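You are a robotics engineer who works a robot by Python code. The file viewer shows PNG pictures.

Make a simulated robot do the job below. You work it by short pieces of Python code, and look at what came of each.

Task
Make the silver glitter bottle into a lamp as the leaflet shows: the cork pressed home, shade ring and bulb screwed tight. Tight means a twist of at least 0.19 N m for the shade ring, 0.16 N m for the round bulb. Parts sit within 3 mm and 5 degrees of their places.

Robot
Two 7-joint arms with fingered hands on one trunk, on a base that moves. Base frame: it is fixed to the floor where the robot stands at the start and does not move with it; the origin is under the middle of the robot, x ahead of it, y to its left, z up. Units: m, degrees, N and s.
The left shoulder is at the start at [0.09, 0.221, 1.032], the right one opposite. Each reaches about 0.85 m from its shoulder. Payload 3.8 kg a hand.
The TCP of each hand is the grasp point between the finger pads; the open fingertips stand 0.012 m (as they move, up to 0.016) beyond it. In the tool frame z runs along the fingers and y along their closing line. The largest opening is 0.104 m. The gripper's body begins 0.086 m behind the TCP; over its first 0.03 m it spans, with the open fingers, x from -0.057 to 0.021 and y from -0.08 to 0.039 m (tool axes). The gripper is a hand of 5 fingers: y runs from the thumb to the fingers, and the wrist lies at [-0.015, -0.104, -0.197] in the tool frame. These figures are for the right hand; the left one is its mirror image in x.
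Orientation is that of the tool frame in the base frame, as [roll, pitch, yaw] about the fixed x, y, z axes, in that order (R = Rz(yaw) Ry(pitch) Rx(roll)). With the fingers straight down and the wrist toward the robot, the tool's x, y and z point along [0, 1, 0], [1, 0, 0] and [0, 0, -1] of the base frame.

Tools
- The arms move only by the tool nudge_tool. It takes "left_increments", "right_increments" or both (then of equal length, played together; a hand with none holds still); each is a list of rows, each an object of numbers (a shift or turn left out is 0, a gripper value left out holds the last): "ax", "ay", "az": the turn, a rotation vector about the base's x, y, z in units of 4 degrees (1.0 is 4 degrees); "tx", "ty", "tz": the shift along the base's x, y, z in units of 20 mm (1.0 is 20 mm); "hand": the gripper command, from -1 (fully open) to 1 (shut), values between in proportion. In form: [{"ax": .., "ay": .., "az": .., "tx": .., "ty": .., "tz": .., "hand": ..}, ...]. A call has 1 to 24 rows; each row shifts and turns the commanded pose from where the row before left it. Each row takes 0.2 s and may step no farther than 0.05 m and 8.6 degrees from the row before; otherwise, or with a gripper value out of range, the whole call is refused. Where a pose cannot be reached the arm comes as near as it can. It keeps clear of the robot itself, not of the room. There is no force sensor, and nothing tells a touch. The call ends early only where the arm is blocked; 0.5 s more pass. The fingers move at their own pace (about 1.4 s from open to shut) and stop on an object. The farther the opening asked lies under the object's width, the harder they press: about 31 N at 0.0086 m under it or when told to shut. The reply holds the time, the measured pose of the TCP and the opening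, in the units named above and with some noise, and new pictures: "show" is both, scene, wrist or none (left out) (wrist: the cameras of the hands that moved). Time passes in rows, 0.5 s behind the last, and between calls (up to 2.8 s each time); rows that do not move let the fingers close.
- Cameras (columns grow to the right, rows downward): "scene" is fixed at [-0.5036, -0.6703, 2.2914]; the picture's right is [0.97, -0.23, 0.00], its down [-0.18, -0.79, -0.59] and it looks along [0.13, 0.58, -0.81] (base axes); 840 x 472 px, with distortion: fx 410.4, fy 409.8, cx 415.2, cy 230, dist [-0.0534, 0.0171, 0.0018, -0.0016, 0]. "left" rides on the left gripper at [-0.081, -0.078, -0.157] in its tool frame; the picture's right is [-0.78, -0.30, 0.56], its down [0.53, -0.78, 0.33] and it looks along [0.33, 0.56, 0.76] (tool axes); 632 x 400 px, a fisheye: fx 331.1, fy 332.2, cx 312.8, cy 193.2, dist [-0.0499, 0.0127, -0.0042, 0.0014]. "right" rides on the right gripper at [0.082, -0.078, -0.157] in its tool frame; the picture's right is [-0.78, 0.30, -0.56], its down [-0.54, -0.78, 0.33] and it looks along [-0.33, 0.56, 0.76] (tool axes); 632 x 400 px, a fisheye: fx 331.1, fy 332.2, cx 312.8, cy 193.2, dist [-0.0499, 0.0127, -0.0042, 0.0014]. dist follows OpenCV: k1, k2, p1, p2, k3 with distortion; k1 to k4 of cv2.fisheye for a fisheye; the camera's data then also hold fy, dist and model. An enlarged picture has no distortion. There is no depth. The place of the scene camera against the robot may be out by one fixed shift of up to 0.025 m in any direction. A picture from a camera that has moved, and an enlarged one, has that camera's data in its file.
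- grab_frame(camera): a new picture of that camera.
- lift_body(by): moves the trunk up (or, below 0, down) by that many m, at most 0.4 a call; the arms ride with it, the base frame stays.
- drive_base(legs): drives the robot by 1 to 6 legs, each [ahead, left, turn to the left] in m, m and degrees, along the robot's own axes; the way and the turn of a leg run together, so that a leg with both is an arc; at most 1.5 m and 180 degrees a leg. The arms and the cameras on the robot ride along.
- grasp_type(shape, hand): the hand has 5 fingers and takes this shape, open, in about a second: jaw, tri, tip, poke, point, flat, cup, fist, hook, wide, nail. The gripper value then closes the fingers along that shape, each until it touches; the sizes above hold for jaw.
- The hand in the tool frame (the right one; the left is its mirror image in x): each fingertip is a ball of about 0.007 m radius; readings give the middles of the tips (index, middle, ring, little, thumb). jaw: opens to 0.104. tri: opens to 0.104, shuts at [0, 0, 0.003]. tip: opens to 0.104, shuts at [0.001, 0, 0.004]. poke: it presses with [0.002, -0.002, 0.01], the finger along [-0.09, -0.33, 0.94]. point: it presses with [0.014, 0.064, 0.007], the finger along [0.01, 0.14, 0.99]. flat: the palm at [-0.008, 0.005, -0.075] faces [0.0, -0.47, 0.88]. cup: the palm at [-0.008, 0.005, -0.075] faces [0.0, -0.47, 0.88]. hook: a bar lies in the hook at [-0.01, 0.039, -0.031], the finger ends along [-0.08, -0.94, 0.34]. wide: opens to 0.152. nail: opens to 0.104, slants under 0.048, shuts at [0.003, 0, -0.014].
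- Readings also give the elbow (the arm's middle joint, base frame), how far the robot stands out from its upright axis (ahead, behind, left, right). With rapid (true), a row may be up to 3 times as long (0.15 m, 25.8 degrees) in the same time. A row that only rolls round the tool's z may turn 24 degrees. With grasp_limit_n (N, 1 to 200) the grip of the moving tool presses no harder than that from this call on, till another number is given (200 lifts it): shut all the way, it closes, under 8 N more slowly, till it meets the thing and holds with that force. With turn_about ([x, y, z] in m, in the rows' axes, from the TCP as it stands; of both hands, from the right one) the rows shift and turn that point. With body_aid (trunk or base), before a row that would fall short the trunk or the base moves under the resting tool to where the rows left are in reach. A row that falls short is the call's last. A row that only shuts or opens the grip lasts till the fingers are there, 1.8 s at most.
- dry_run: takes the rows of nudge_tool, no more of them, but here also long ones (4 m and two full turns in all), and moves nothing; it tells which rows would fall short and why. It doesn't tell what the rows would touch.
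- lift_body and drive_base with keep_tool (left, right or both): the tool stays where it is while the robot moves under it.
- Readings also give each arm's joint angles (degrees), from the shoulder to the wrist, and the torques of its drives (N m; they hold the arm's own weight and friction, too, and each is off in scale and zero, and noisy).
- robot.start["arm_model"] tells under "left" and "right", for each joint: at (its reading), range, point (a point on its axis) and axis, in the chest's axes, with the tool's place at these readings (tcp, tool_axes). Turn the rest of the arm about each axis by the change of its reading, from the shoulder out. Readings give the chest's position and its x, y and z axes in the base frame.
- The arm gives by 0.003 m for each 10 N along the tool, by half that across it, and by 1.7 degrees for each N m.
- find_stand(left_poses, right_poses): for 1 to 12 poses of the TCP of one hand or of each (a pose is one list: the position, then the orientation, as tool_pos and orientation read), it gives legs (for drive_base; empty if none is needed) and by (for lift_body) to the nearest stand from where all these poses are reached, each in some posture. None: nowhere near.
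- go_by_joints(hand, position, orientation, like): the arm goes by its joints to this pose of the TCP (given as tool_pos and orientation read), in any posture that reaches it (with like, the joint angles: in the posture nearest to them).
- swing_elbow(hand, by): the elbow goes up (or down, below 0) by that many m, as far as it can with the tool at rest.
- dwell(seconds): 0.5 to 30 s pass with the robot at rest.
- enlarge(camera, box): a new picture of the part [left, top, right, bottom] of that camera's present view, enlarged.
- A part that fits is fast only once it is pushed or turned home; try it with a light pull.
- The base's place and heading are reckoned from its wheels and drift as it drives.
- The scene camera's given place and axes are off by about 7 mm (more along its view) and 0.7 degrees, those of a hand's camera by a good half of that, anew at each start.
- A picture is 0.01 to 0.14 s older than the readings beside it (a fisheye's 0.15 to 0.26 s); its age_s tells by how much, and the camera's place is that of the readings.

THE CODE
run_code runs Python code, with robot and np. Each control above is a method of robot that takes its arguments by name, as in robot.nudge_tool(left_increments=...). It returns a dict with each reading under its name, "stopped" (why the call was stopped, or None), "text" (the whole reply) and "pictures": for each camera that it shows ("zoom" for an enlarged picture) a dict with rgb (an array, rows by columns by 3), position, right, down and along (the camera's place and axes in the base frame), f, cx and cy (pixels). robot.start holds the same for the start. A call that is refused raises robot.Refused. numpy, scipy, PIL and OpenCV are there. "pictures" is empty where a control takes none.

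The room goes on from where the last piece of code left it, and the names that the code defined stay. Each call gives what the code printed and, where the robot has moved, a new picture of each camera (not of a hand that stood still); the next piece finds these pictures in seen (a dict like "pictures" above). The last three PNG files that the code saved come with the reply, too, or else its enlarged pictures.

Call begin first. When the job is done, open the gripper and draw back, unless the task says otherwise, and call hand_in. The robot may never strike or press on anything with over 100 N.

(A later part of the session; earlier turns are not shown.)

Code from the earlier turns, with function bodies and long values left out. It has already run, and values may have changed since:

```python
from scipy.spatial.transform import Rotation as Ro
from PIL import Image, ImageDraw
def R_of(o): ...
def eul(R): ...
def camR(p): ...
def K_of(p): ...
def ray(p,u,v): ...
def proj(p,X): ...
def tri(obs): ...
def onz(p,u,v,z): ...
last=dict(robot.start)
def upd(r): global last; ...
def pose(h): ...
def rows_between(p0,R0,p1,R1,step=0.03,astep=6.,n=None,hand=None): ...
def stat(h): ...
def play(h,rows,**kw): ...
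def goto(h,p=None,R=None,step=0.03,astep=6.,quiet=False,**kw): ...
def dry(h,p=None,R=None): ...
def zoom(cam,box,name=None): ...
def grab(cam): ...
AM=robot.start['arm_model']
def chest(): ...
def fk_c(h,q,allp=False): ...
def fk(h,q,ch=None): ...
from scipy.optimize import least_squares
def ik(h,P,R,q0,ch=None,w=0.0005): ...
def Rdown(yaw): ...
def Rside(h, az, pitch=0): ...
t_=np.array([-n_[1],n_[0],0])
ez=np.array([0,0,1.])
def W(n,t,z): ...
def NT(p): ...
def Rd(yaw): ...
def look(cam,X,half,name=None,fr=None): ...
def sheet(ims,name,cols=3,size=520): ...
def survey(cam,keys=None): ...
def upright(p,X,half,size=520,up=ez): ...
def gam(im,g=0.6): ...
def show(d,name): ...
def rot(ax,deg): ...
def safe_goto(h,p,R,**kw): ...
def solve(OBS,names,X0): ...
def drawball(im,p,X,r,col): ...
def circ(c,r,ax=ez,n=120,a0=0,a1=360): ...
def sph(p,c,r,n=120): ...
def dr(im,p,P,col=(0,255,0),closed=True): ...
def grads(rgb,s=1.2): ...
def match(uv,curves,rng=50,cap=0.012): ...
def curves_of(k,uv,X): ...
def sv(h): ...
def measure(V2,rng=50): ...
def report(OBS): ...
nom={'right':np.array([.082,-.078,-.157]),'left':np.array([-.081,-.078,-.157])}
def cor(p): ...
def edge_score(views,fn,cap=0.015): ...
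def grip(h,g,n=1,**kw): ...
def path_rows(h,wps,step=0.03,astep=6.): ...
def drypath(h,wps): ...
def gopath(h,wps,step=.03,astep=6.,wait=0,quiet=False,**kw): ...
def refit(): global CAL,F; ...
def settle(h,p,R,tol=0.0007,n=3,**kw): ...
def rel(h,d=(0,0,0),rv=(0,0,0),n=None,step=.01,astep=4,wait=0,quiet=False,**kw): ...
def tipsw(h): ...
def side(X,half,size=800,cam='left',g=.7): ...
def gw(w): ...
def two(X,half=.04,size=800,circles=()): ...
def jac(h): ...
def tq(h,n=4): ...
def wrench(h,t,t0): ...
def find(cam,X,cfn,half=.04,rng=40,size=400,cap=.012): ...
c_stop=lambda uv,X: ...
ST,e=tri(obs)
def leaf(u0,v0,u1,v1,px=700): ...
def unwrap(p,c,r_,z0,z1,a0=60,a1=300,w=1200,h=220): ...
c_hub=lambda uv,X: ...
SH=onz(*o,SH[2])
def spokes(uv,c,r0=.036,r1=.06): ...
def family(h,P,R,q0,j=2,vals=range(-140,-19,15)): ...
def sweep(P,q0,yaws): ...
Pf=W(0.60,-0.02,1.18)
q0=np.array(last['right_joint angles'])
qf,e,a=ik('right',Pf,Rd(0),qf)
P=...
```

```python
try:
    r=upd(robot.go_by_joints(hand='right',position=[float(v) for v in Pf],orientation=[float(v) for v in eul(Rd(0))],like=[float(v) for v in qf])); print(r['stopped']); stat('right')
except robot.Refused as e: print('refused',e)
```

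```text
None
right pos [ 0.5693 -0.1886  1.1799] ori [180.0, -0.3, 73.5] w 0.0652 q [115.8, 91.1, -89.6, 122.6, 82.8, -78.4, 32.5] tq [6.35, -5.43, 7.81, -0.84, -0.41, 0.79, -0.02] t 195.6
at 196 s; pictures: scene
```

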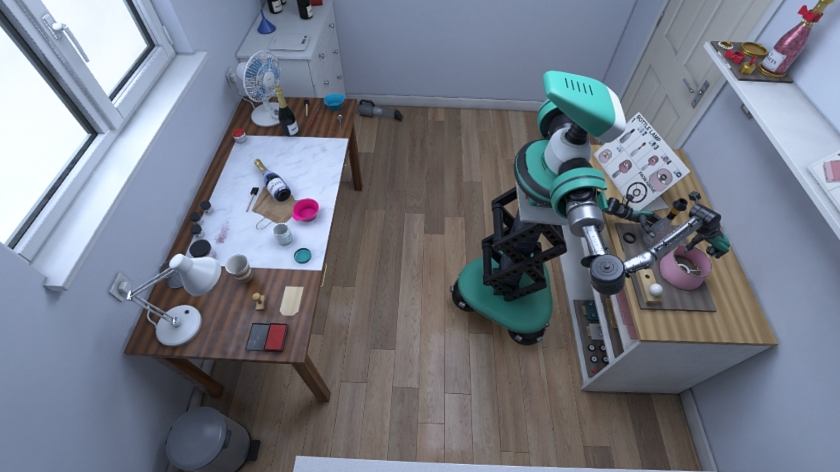

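```python
YS=39.5
gopath('right',[(np.r_[SH[:2],1.06]-t_*.05,Rd(YS)),(np.r_[SH[:2],0.93],Rd(YS))],wait=.8)
ims=[]
def hubcheck():
    o,im=find('right',SH,c_hub,half=.05,size=500); ims.append(im); X=onz(*o,SH[2]); e=X-pose('right')[0]
    uv=o[0]; sc_=match(uv,c_hub(uv,X),2)[1]
    print('hub',X,'rel',e,'score',round(sc_,2)); return X,e,sc_
for z in(0.895,0.86,0.83,0.81,None):
    X,e,sc_=hubcheck()
    if sc_<0.6 or np.linalg.norm(X-SH)>0.004 or z is None: break
    rel('right',[e[0]*.7,e[1]*.7,z-pose('right')[0][2]],step=.012,wait=.7)
sheet(ims,'a.png',3,500)
```

```text
right pos [ 0.8141 -0.0827  0.9323] ori [179.7, 0.2, 112.9] w 0.0652 q [84.3, 40.3, -97.1, 68.7, 98.1, -39.6, -15.8] tq [13.78, 1.1, 8.2, 0.58, 0.11, 0.97, -0.02] t 199.7
hub [ 0.8157 -0.0829  0.7946] rel [ 0.0016 -0.0002 -0.1377] score 0.98
right pos [ 0.8179 -0.084   0.8931] ori [179.7, 0.2, 112.9] w 0.0652 q [80.6, 37.4, -98.0, 63.4, 100.5, -36.0, -20.0] tq [13.91, 1.22, 7.63, 0.51, 0.15, 1.01, 0.01] t 201.6
hub [ 0.8156 -0.0831  0.7946] rel [-0.0023  0.0009 -0.0985] score 0.98
right pos [ 0.8149 -0.0822  0.8587] ori [179.7, 0.2, 112.9] w 0.0652 q [76.6, 35.7, -97.2, 60.5, 100.5, -33.5, -22.2] tq [13.78, 1.61, 7.59, 0.86, 0.15, 0.98, -0.04] t 203.2
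hub [ 0.8152 -0.0827  0.7946] rel [ 0.0003 -0.0005 -0.0641] score 0.98
right pos [ 0.8158 -0.082   0.831 ] ori [179.7, 0.2, 112.9] w 0.0652 q [72.6, 32.8, -95.1, 55.0, 102.0, -32.2, -27.0] tq [13.46, 1.67, 6.95, 0.94, 0.14, 0.93, 0.0] t 205.0
hub [ 0.8154 -0.0832  0.7946] rel [-0.0004 -0.0012 -0.0364] score 0.98
right pos [ 0.8174 -0.0819  0.8089] ori [179.7, 0.2, 112.9] w 0.0652 q [69.6, 30.2, -93.1, 50.2, 103.4, -31.6, -31.1] tq [13.48, 1.52, 6.69, 1.1, 0.18, 0.89, -0.01] t 207.1
hub [ 0.8154 -0.0828  0.7946] rel [-0.002  -0.0009 -0.0143] score 0.98
at 207 s; pictures: scene, right, a.png
```

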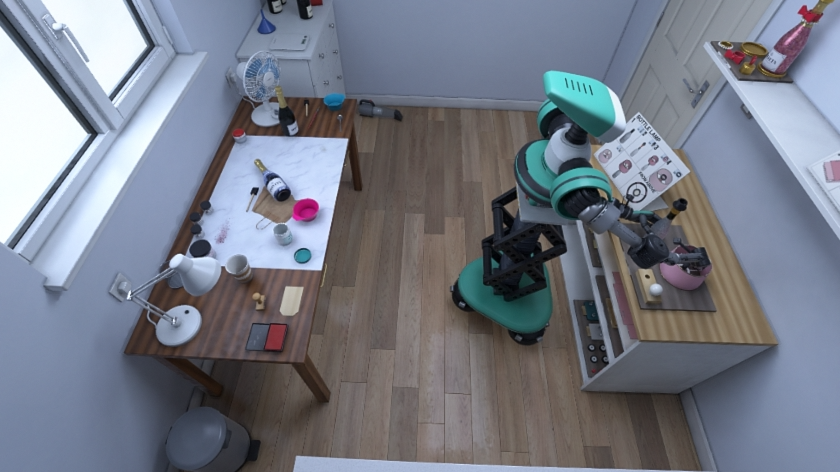

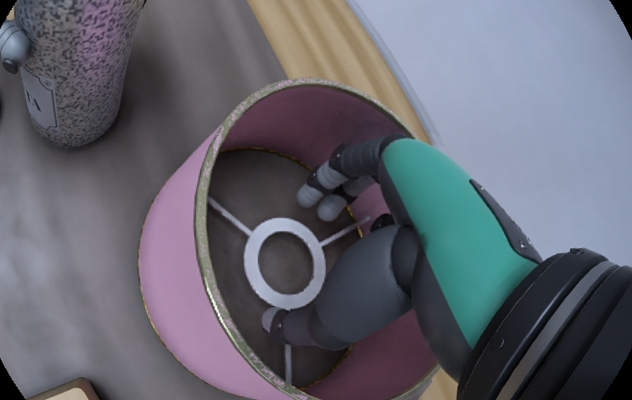

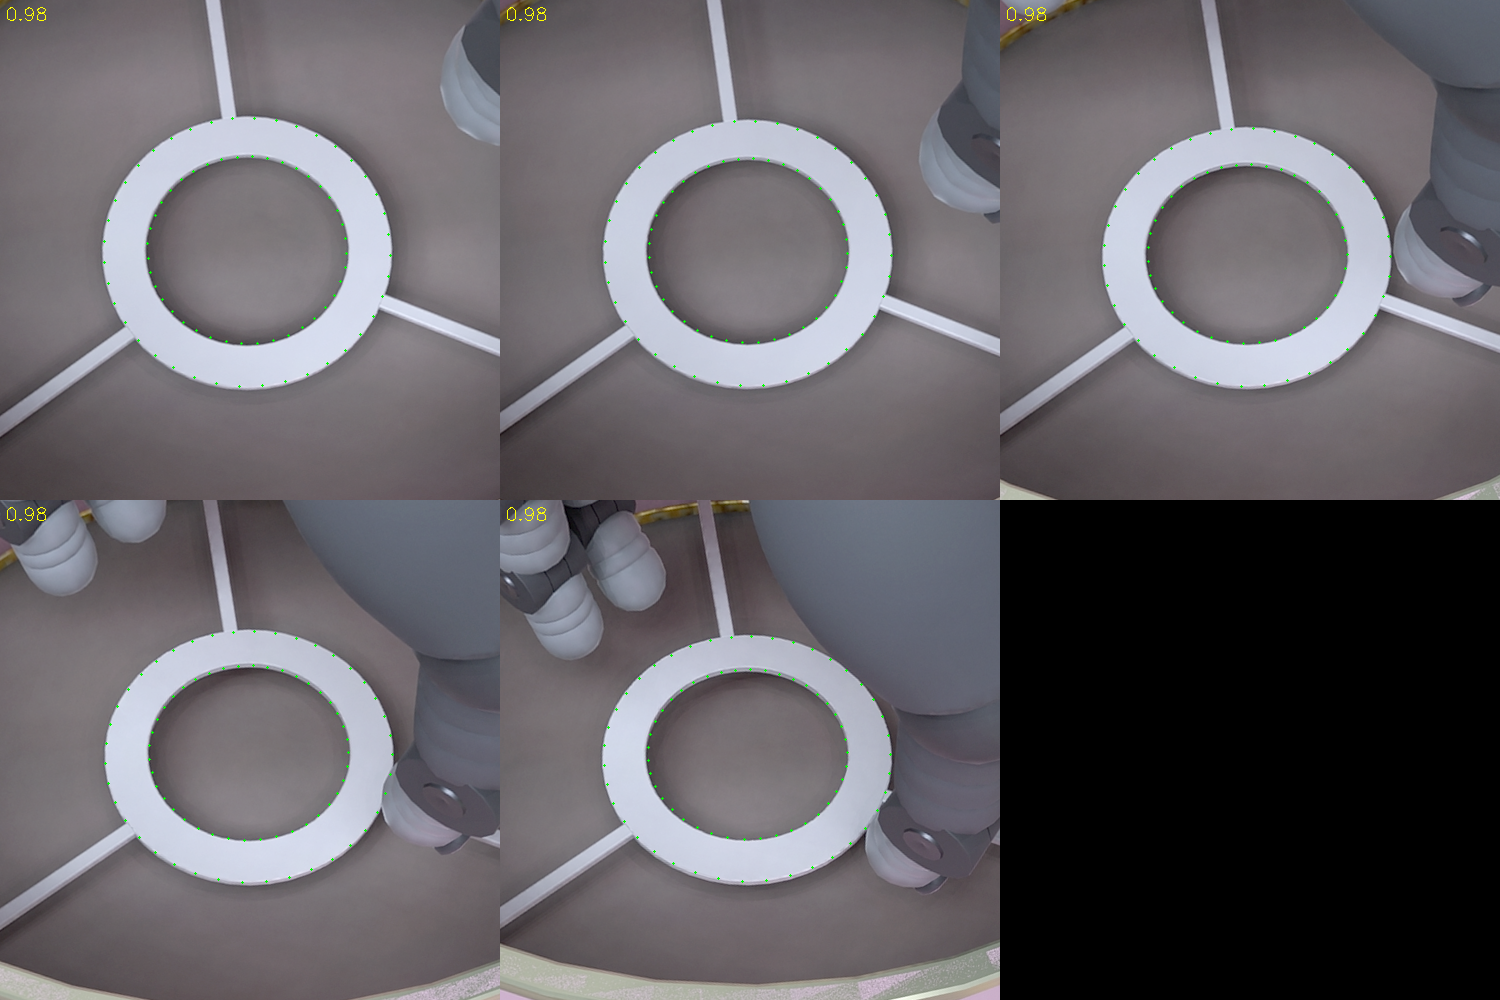

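```python
ims=[]
rel('right',[-.0012,-.0006,-.0135],step=.005,wait=.7); X,e,sc_=hubcheck()
if sc_>.6 and np.linalg.norm(X-SH)<.004:
    grip('right',gw(.04),grasp_limit_n=5,n=3); stat('right')
    grip('right',1,grasp_limit_n=14,n=3); upd(robot.dwell(seconds=.7)); stat('right'); print(last['right_fingertips'])
    hubcheck()
sheet(ims,'a.png',2,700)
```

```text
right pos [ 0.8126 -0.0842  0.7964] ori [179.7, 0.2, 112.9] w 0.0652 q [67.8, 29.4, -91.9, 48.3, 104.2, -31.1, -33.6] tq [13.95, 2.07, 5.99, 1.08, 0.18, 0.84, -0.02] t 208.6
hub [ 0.8155 -0.0827  0.7946] rel [ 0.0029  0.0015 -0.0018] score 0.91
right pos [ 0.8127 -0.0841  0.7964] ori [179.7, 0.2, 112.9] w 0.051 q [67.8, 29.4, -91.9, 48.3, 104.2, -31.1, -33.6] tq [13.21, 1.8, 6.18, 1.28, 0.16, 0.84, 0.0] t 210.1
right pos [ 0.8126 -0.0843  0.7963] ori [179.7, 0.2, 112.9] w 0.0482 q [67.8, 29.4, -91.9, 48.3, 104.2, -31.0, -33.6] tq [13.69, 1.31, 6.31, 0.97, 0.2, 0.83, -0.01] t 211.7
[[0.0088, 0.0318, 0.0042], [-0.0089, 0.0318, 0.0046], [-0.0254, -0.0043, -0.0648], [-0.0369, -0.0053, -0.0704], [-0.0001, -0.0323, 0.0026]]
hub [ 0.8125 -0.0822  0.7946] rel [-0.0001  0.0021 -0.0017] score 0.85
at 212 s; pictures: scene, right, a.png
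```

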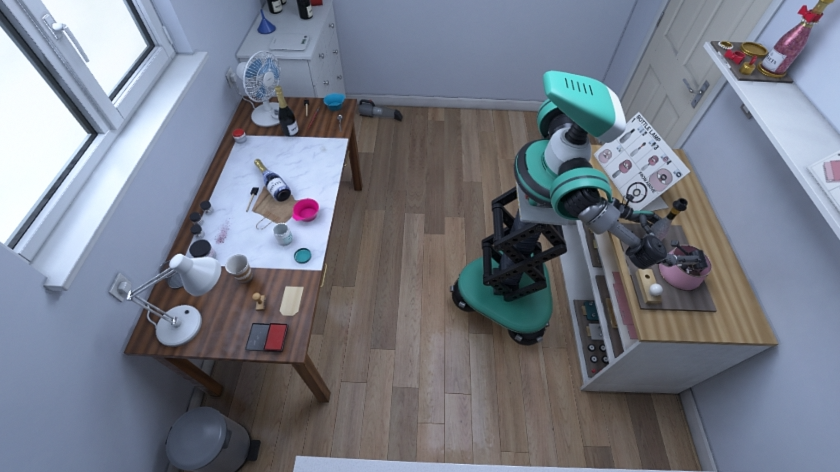

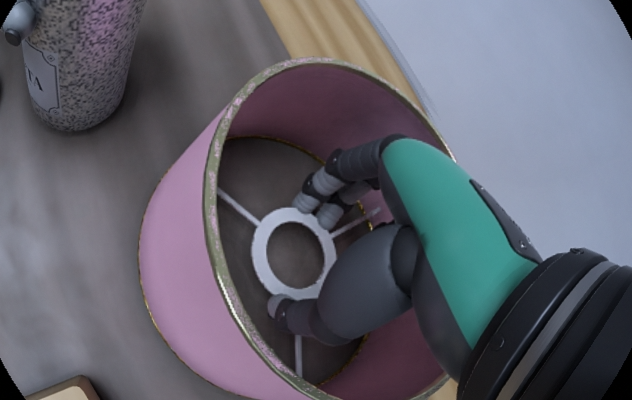

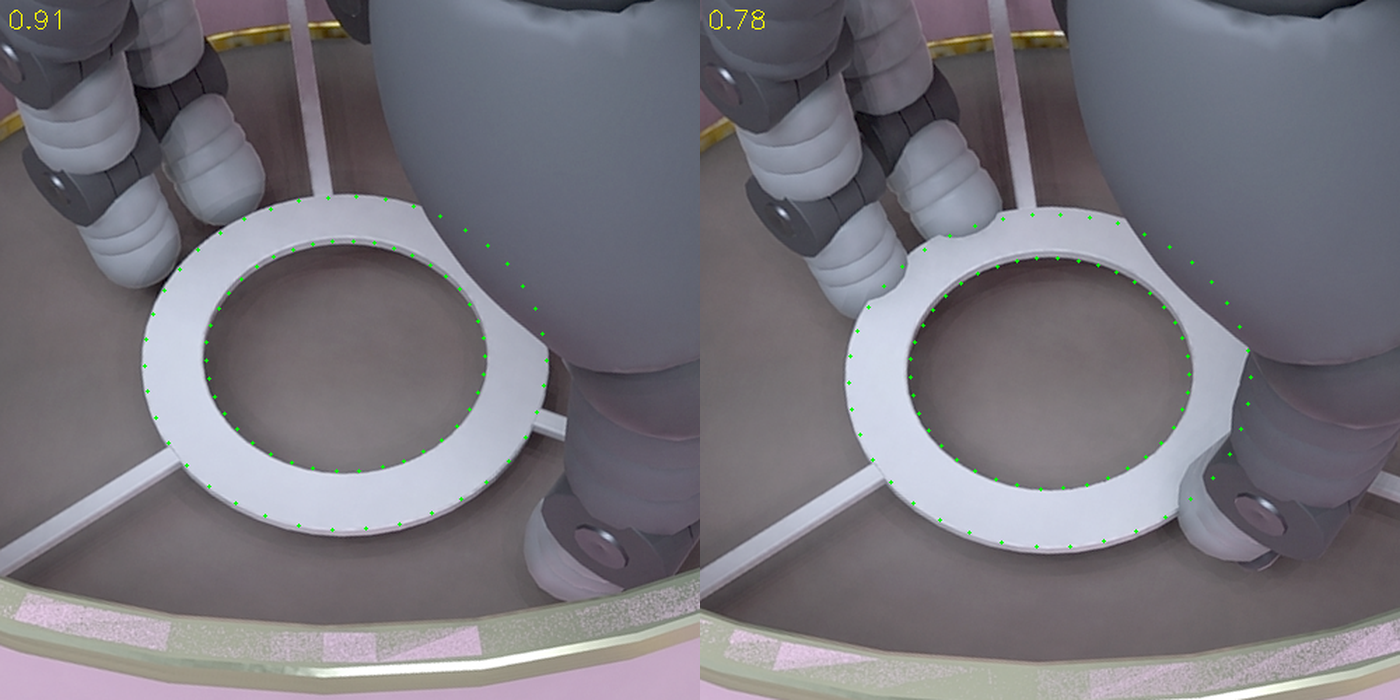

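```python
def full(cam):
    fr=grab(cam); fr['cam']=cam
    if cam!='scene': fr['tp'],fr['tR']=pose(cam)
    return fr
f0=full('right')
rel('right',[0,0,.03],step=.005,wait=1)
f1=full('right')
Image.fromarray(((f0['rgb'].astype(int)+f1['rgb'])//2).astype(np.uint8)).resize((1264,800),Image.LANCZOS).save('a.png')
```

```text
right pos [ 0.8144 -0.0846  0.8267] ori [179.7, 0.2, 112.9] w 0.0483 q [72.2, 32.5, -95.4, 54.0, 103.3, -31.8, -28.4] tq [13.76, 1.15, 7.1, 0.67, 0.19, 0.99, 0.01] t 214.6
at 215 s; pictures: scene, right, a.png
```

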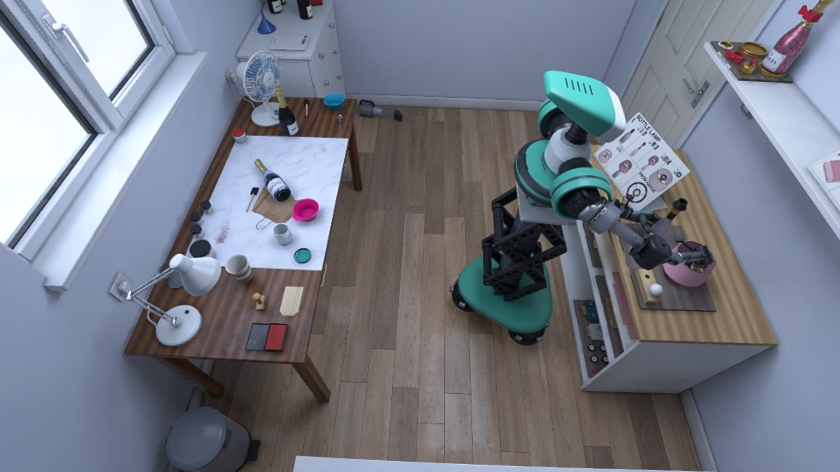

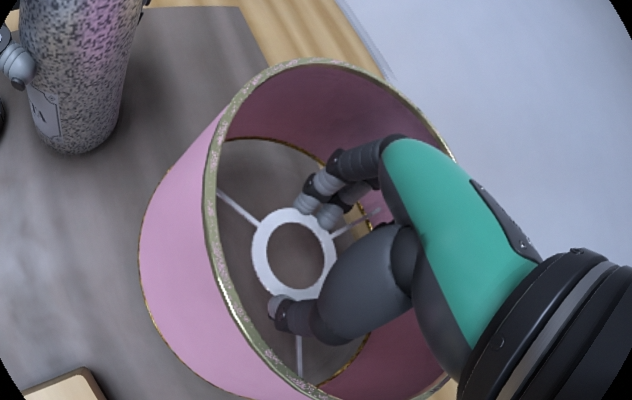

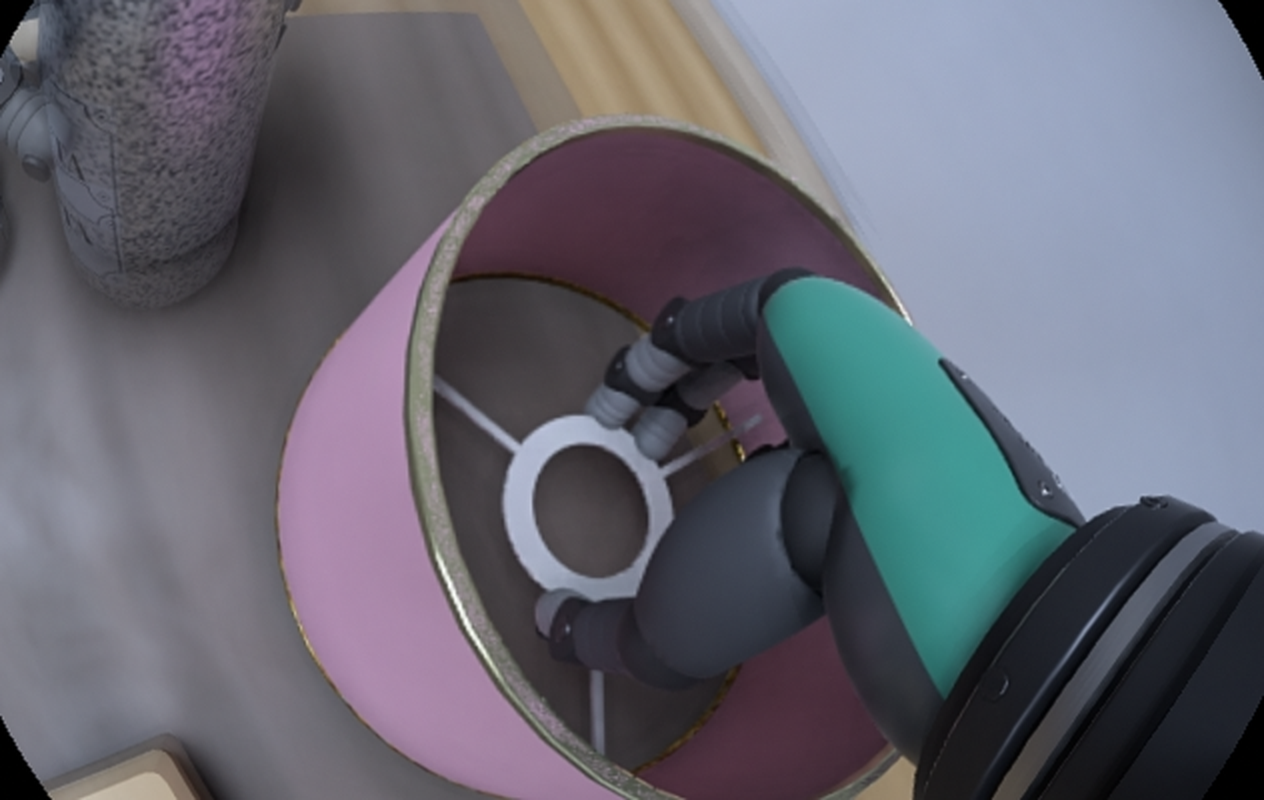

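```python
hub_t=pose('right')[1].T@(np.array([0.8125,-0.0822,0.7946])-np.array([0.8128,-0.0838,0.7963])); print(hub_t)
YP=YS-62.5
gopath('right',[(W(0.78,0.12,0.95),None),(W(0.76,0.11,1.125),Rd(10)),(np.r_[ST[:2],1.125],Rd(YP))],step=.02,astep=4)
rel('right',[0,0,-.035],step=.01,wait=1)
tp,tR=pose('right'); H=tp+tR@hub_t
o1,im1=find('right',H,c_hub,half=.05,size=600); o2,im2=find('right',ST,c_stop,half=.05,size=600,rng=30)
print(onz(*o1,H[2]),onz(*o2,ST[2]),H)
uv,im3=side(ST,.06,600)
sheet([im1,im2,im3],'a.png',3,600)
```

```text
[0.0016 0.0003 0.0017]
right pos [0.7633 0.0887 1.1234] ori [-179.4, -0.1, 51.1] w 0.0483 q [112.6, 22.2, -100.5, 95.0, 71.4, -88.4, 95.0] tq [11.95, 0.87, 8.19, -1.32, -0.81, 0.05, -0.06] t 221.0
right pos [0.7658 0.0875 1.089 ] ori [-179.5, -0.1, 51.1] w 0.0483 q [109.3, 22.3, -102.3, 95.6, 68.0, -86.2, 97.0] tq [12.69, 0.63, 8.47, -1.0, -0.72, -0.11, 0.0] t 223.2
[0.7667 0.0895 1.0873] [0.7665 0.0834 1.0654] [0.7671 0.0885 1.0873]
at 223 s; pictures: scene, right, a.png
```

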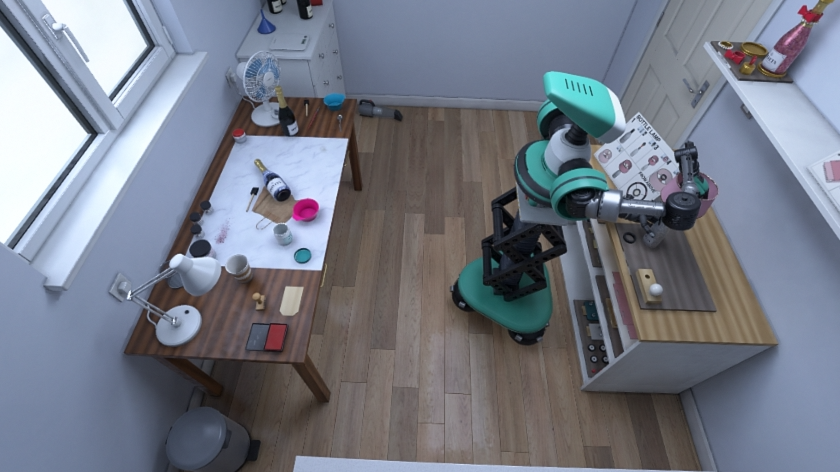

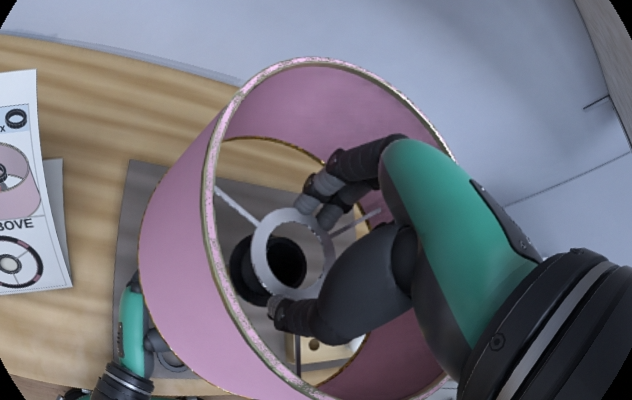

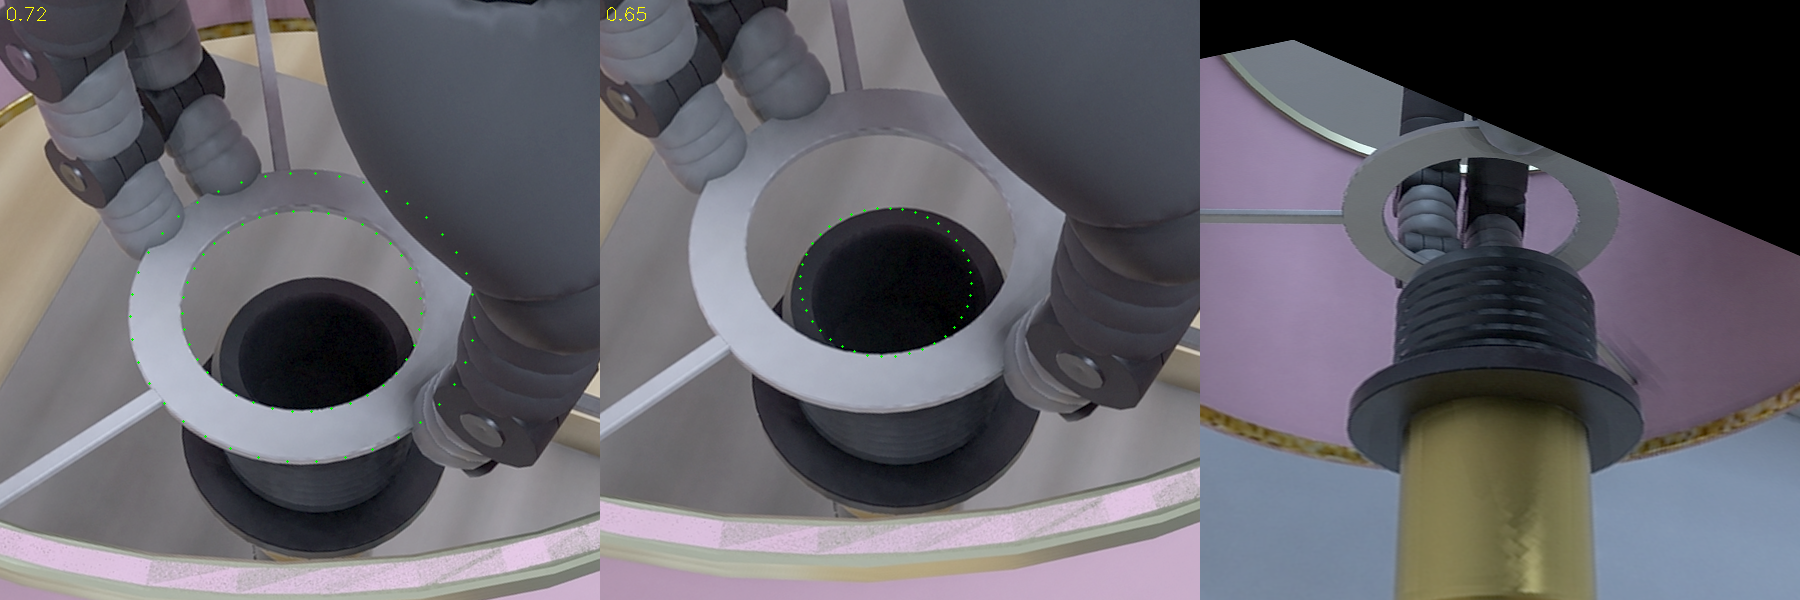

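```python
rel('right',[-.0027,-.002,-.0165],step=.005,wait=1)
def overlay_hub():
    tp,tR=pose('right'); H=tp+tR@hub_t
    o1,im1=find('right',H,c_hub,half=.05,size=600); print('hub',onz(*o1,H[2]),'socket',ST)
    uv,im=side(ST,.035,800,'right',.55); uv2,im3=side(ST,.04,800)
    sheet([im,im3],'a.png',2,800); return uv,uv2
uvs=overlay_hub()
```

```text
right pos [0.7613 0.0857 1.0737] ori [-179.6, -0.1, 51.1] w 0.0483 q [107.9, 22.9, -103.1, 97.1, 66.4, -85.6, 98.5] tq [12.27, 0.86, 8.41, -1.32, -0.7, -0.14, 0.01] t 225.3
hub [0.7617 0.0885 1.072 ] socket [0.7637 0.0872 1.0654]
at 225 s; pictures: scene, right, a.png
```

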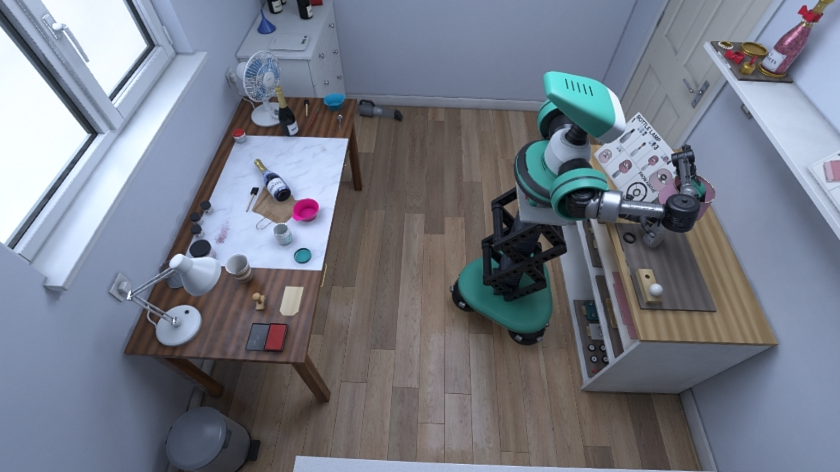

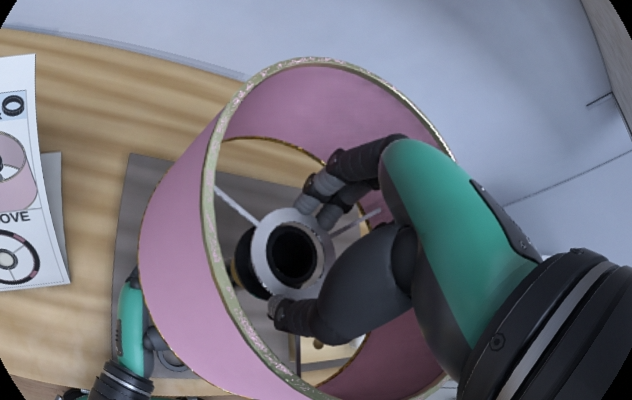

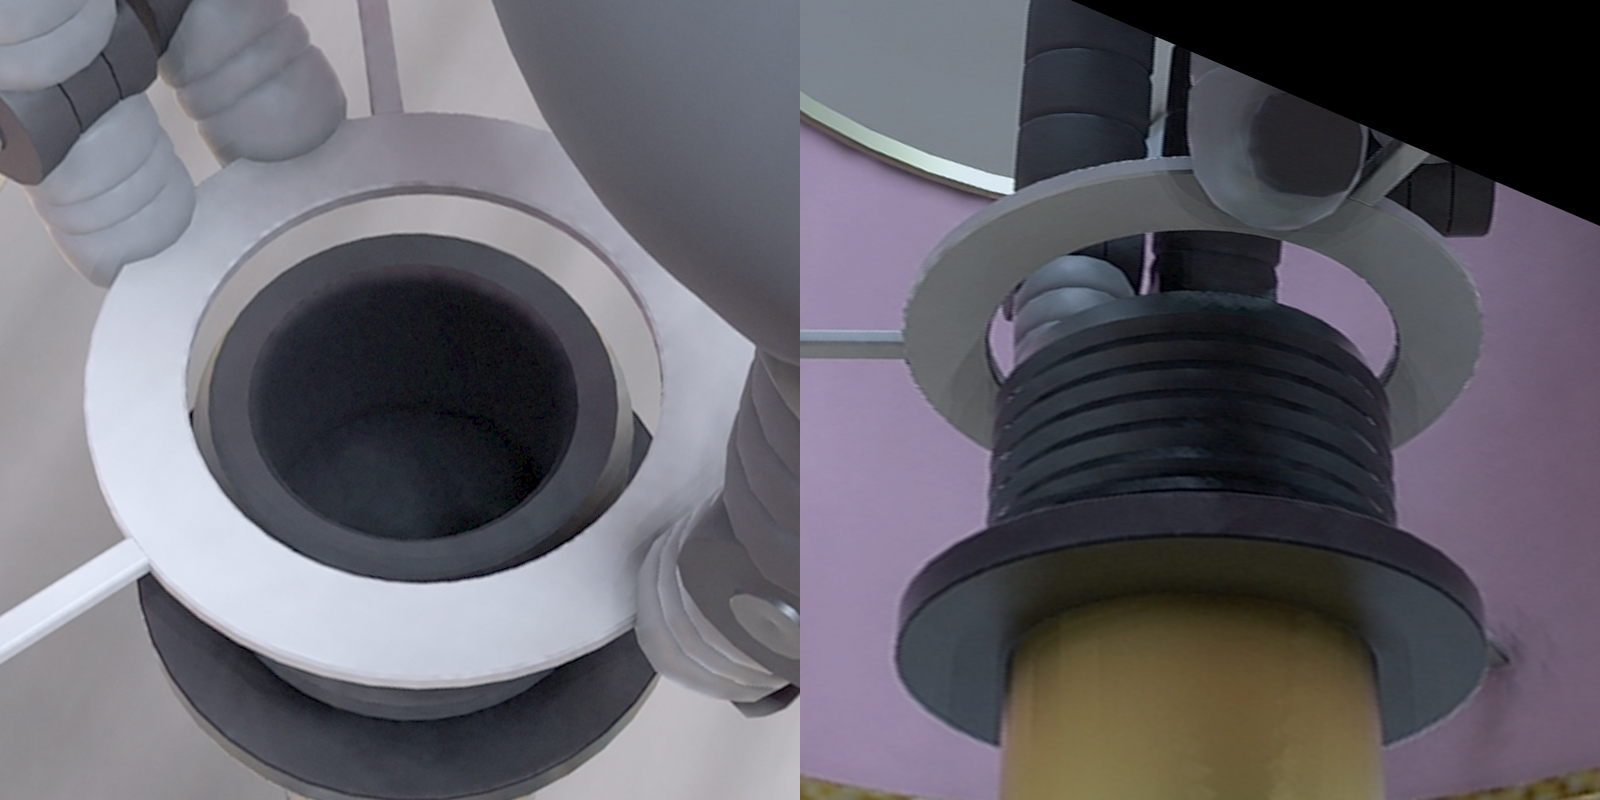

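```python
rel('right',[.001,-.0011,-.004],step=.002,wait=.5)
rel('right',[0,0,-.006],step=.002,wait=.8)
uvs=overlay_hub()
```

```text
right pos [0.7616 0.0848 1.0697] ori [-179.6, -0.1, 51.1] w 0.0483 q [107.6, 23.1, -103.3, 97.1, 66.0, -85.2, 98.6] tq [12.71, -0.02, 8.25, -1.08, -0.67, -0.11, -0.02] t 226.9
right pos [0.7618 0.0865 1.0667] ori [-179.6, -0.1, 50.9] w 0.0341 q [107.2, 23.0, -103.4, 97.1, 65.6, -85.1, 99.0] tq [10.61, -0.21, 6.53, -0.76, -0.36, 0.25, -0.14] t 228.7
hub [0.7656 0.0852 1.065 ] socket [0.7637 0.0872 1.0654]
at 229 s; pictures: scene, right, a.png
```

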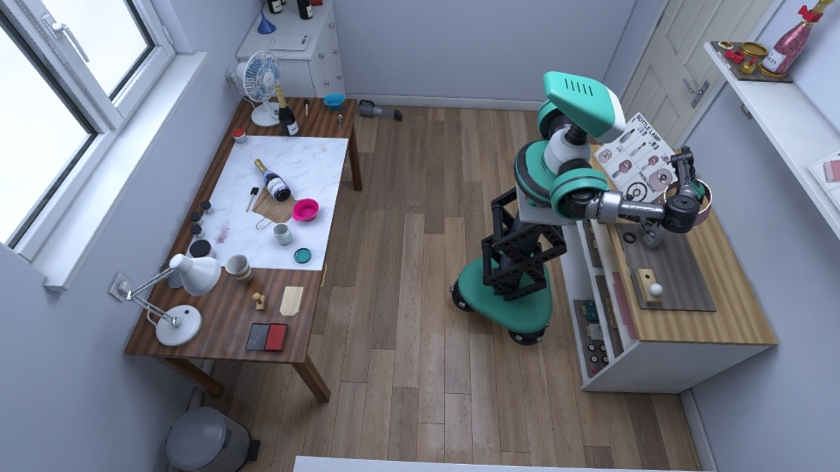

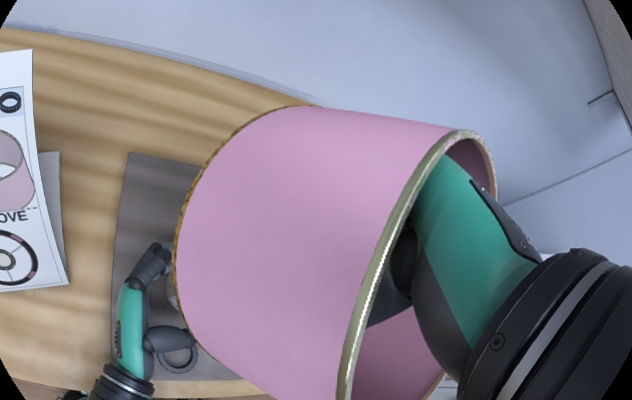

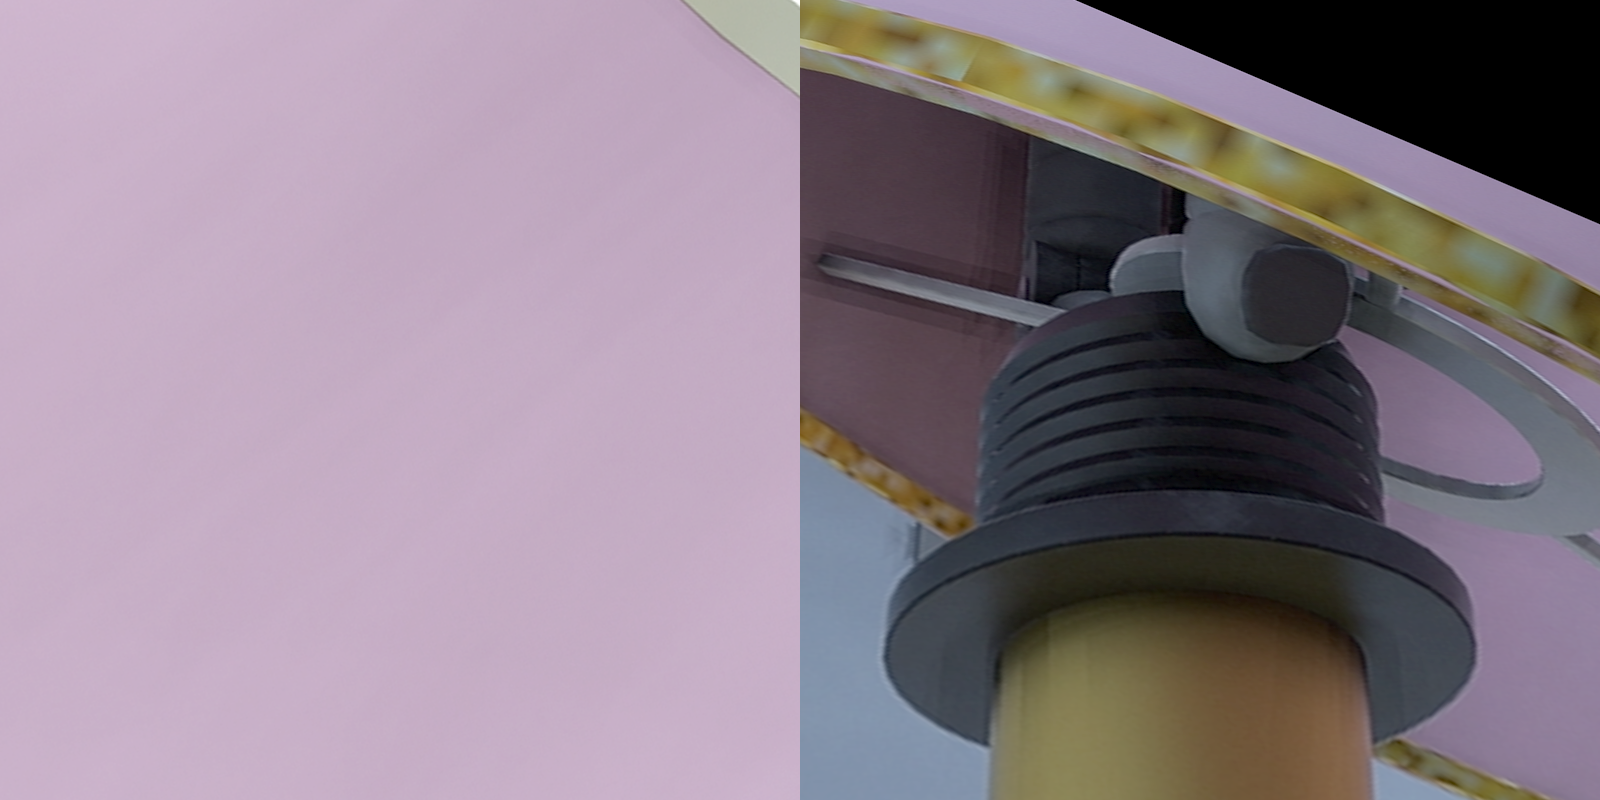

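```python
fL=full('left'); fR=full('right')
ps=zoom('scene',[655,160,735,240],'b.png'); 
Image.fromarray(gam(fL['rgb'],.7)).resize((1264,800),Image.LANCZOS).save('a.png')
uv,im=side(ST+[0,0,-.01],.09,1100,g=.55); Image.fromarray(im).save('c.png'); UL=uv
print(last['right_fingertips'],tipsw('right')-ST)
```

```text
Traceback (most recent call last):
  File "code54", line 5, in <module>
    uv,im=side(ST+[0,0,-.01],.09,1100,g=.55); Image.fromarray(im).save('c.png'); UL=uv
          ~~~~^^^^^^^^^^^^^^^^^^^^^^^^^^^^^^
  File "code28", line 6, in side
    p=cor(look(cam,X,half*1.35)); uv=upright(p,X,half,size); return uv,gam(uv['rgb'],g).copy()
          ~~~~^^^^^^^^^^^^^^^^^
  File "code11", line 8, in look
    p=zoom(cam,[l,t,l+2*h,t+2*h],name); p['cam']=cam
  File "code3", line 37, in zoom
    r=robot.enlarge(camera=cam,box=[float(b) for b in box]); p=r['pictures']['zoom']
Refused: -33.13015970173956 is not a number from 0 to 400
at 229 s; pictures: b.png, a.png
```

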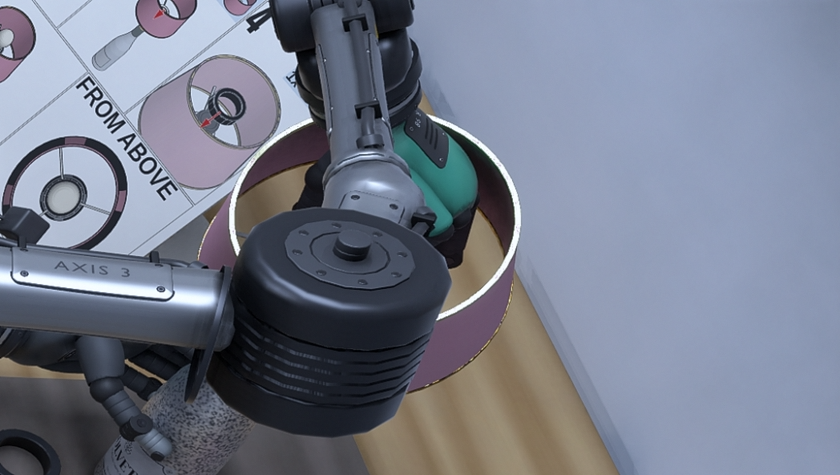

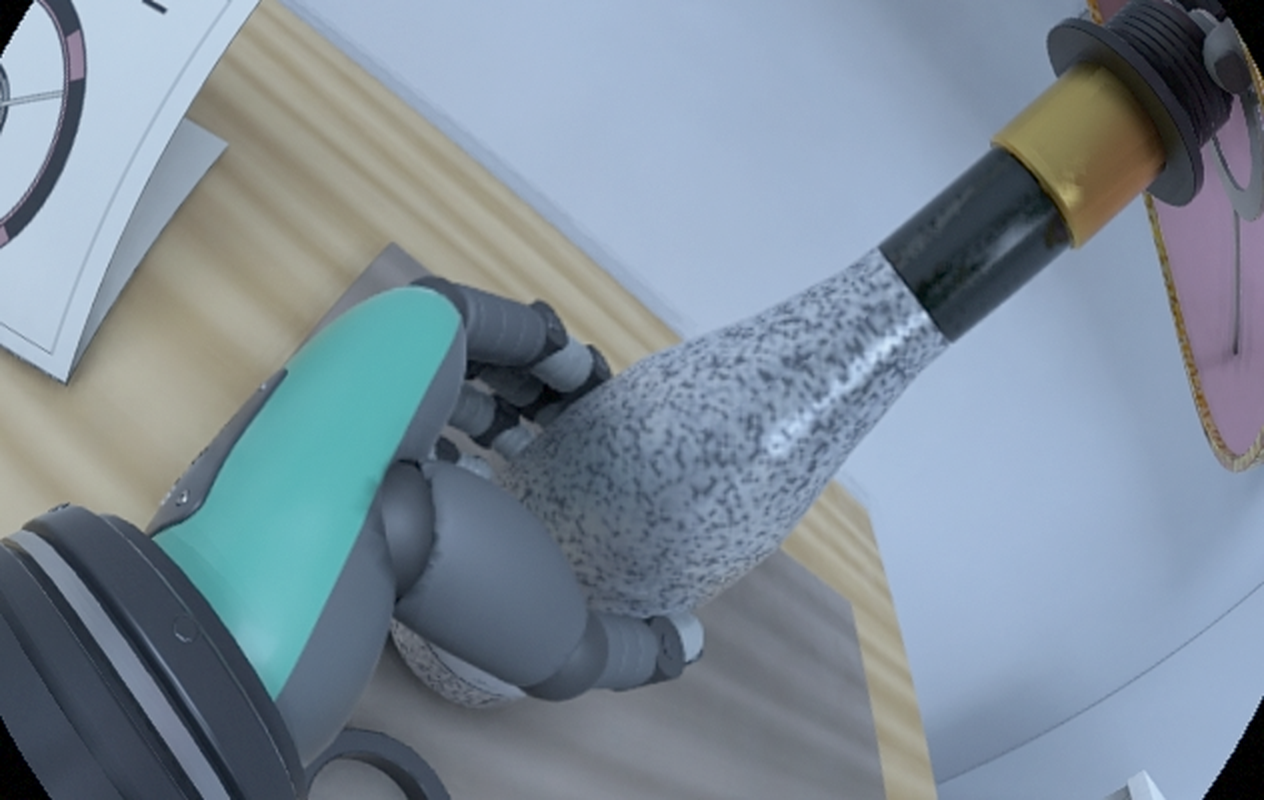

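```python
cR=cor(fR); cL=cor(fL); uvL=uvs[1]
print(last['right_fingertips'],tipsw('right')-ST)
def shade_model(x):
    c=x[:3]; ax=Ro.from_rotvec([x[3],x[4],0]).apply(ez); return c,ax
def ptres(p,pts,C):
    q=proj(p,C); return [np.min(np.linalg.norm(q-np.array(u),axis=1)) for u in pts]
topR=[(344,400),(347,340),(365,280),(391,225),(420,174),(443,143),(462,133),(482,143),(492,175)]
botR=[(290,106),(260,116),(225,142),(195,180),(178,220),(173,265),(178,305),(190,338)]
botL=[(548,5),(577,105),(590,170),(603,215),(617,232),(630,226)]
hubL_o=[(311,280),(330,250),(370,238),(600,300),(720,360),(790,420),(780,530),(720,532),(620,505)]
hubL_i=[(740,470),(700,485),(600,465),(700,400),(620,350)]
def res(x):
    c,ax=shade_model(x); n=1500
    return np.r_[ptres(cR,topR,circ(c+ax*.0765,.0755,ax,n)),ptres(cR,botR,circ(c-ax*.021,.089,ax,n)),ptres(cL,botL,circ(c-ax*.021,.088,ax,n)),
      np.array(ptres(uvL,hubL_o,circ(c-ax*.001,.0286,ax,n)))/4,np.array(ptres(uvL,hubL_i,circ(c-ax*.001,.0199,ax,n)))/4]
best=min((least_squares(res,np.r_[ST+[-.015,-.02,0],a,b],x_scale=[.01,.01,.01,.1,.1],diff_step=1e-3,loss='soft_l1') for a,b in((.3,-.2),(.4,0.01),(.2,-.4))),key=lambda s:s.cost)
c,ax=shade_model(best.x); tp,tR=pose('right')
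print(best.cost,'hub',c,c-ST,'axis',ax,'tilt',np.degrees(np.arccos(ax[2])),'in tool',tR.T@(c-tp),tR.T@ax)
def draw_shade(p,c,ax,g=.7):
    im=gam(p['rgb'],g).copy()
    for dz,r_ in((.0765,.0755),(-.021,.089),(0,.0286),(0,.0199)): 
        C=circ(c+ax*dz,r_,ax,200); ok=((C-p['position'])@p['along'])>0.01; dr(im,p,C[ok])
    return im
sheet([draw_shade(p,c,ax) for p in(cR,cL,uvL,ps)],'a.png',2,800)
```

```text
[[0.0079, 0.0239, 0.0038], [-0.0085, 0.0212, 0.0019], [-0.0248, -0.0035, -0.0664], [-0.0369, -0.0053, -0.0704], [-0.0013, -0.023, 0.0021]] [[ 0.0216 -0.0096 -0.0027]
 [ 0.0092 -0.0206 -0.0008]
 [-0.02   -0.0181  0.0676]
 [-0.029  -0.0264  0.0716]
 [-0.0206  0.0128 -0.0007]]
33.168108772901434 hub [0.7555 0.0701 1.0717] [-0.0082 -0.0171  0.0063] axis [-0.4609 -0.1177  0.8796] tilt 28.401232035476657 in tool [-0.0167  0.0054 -0.0051] [-0.3804 -0.2896 -0.8783]
at 229 s; pictures: a.png
```

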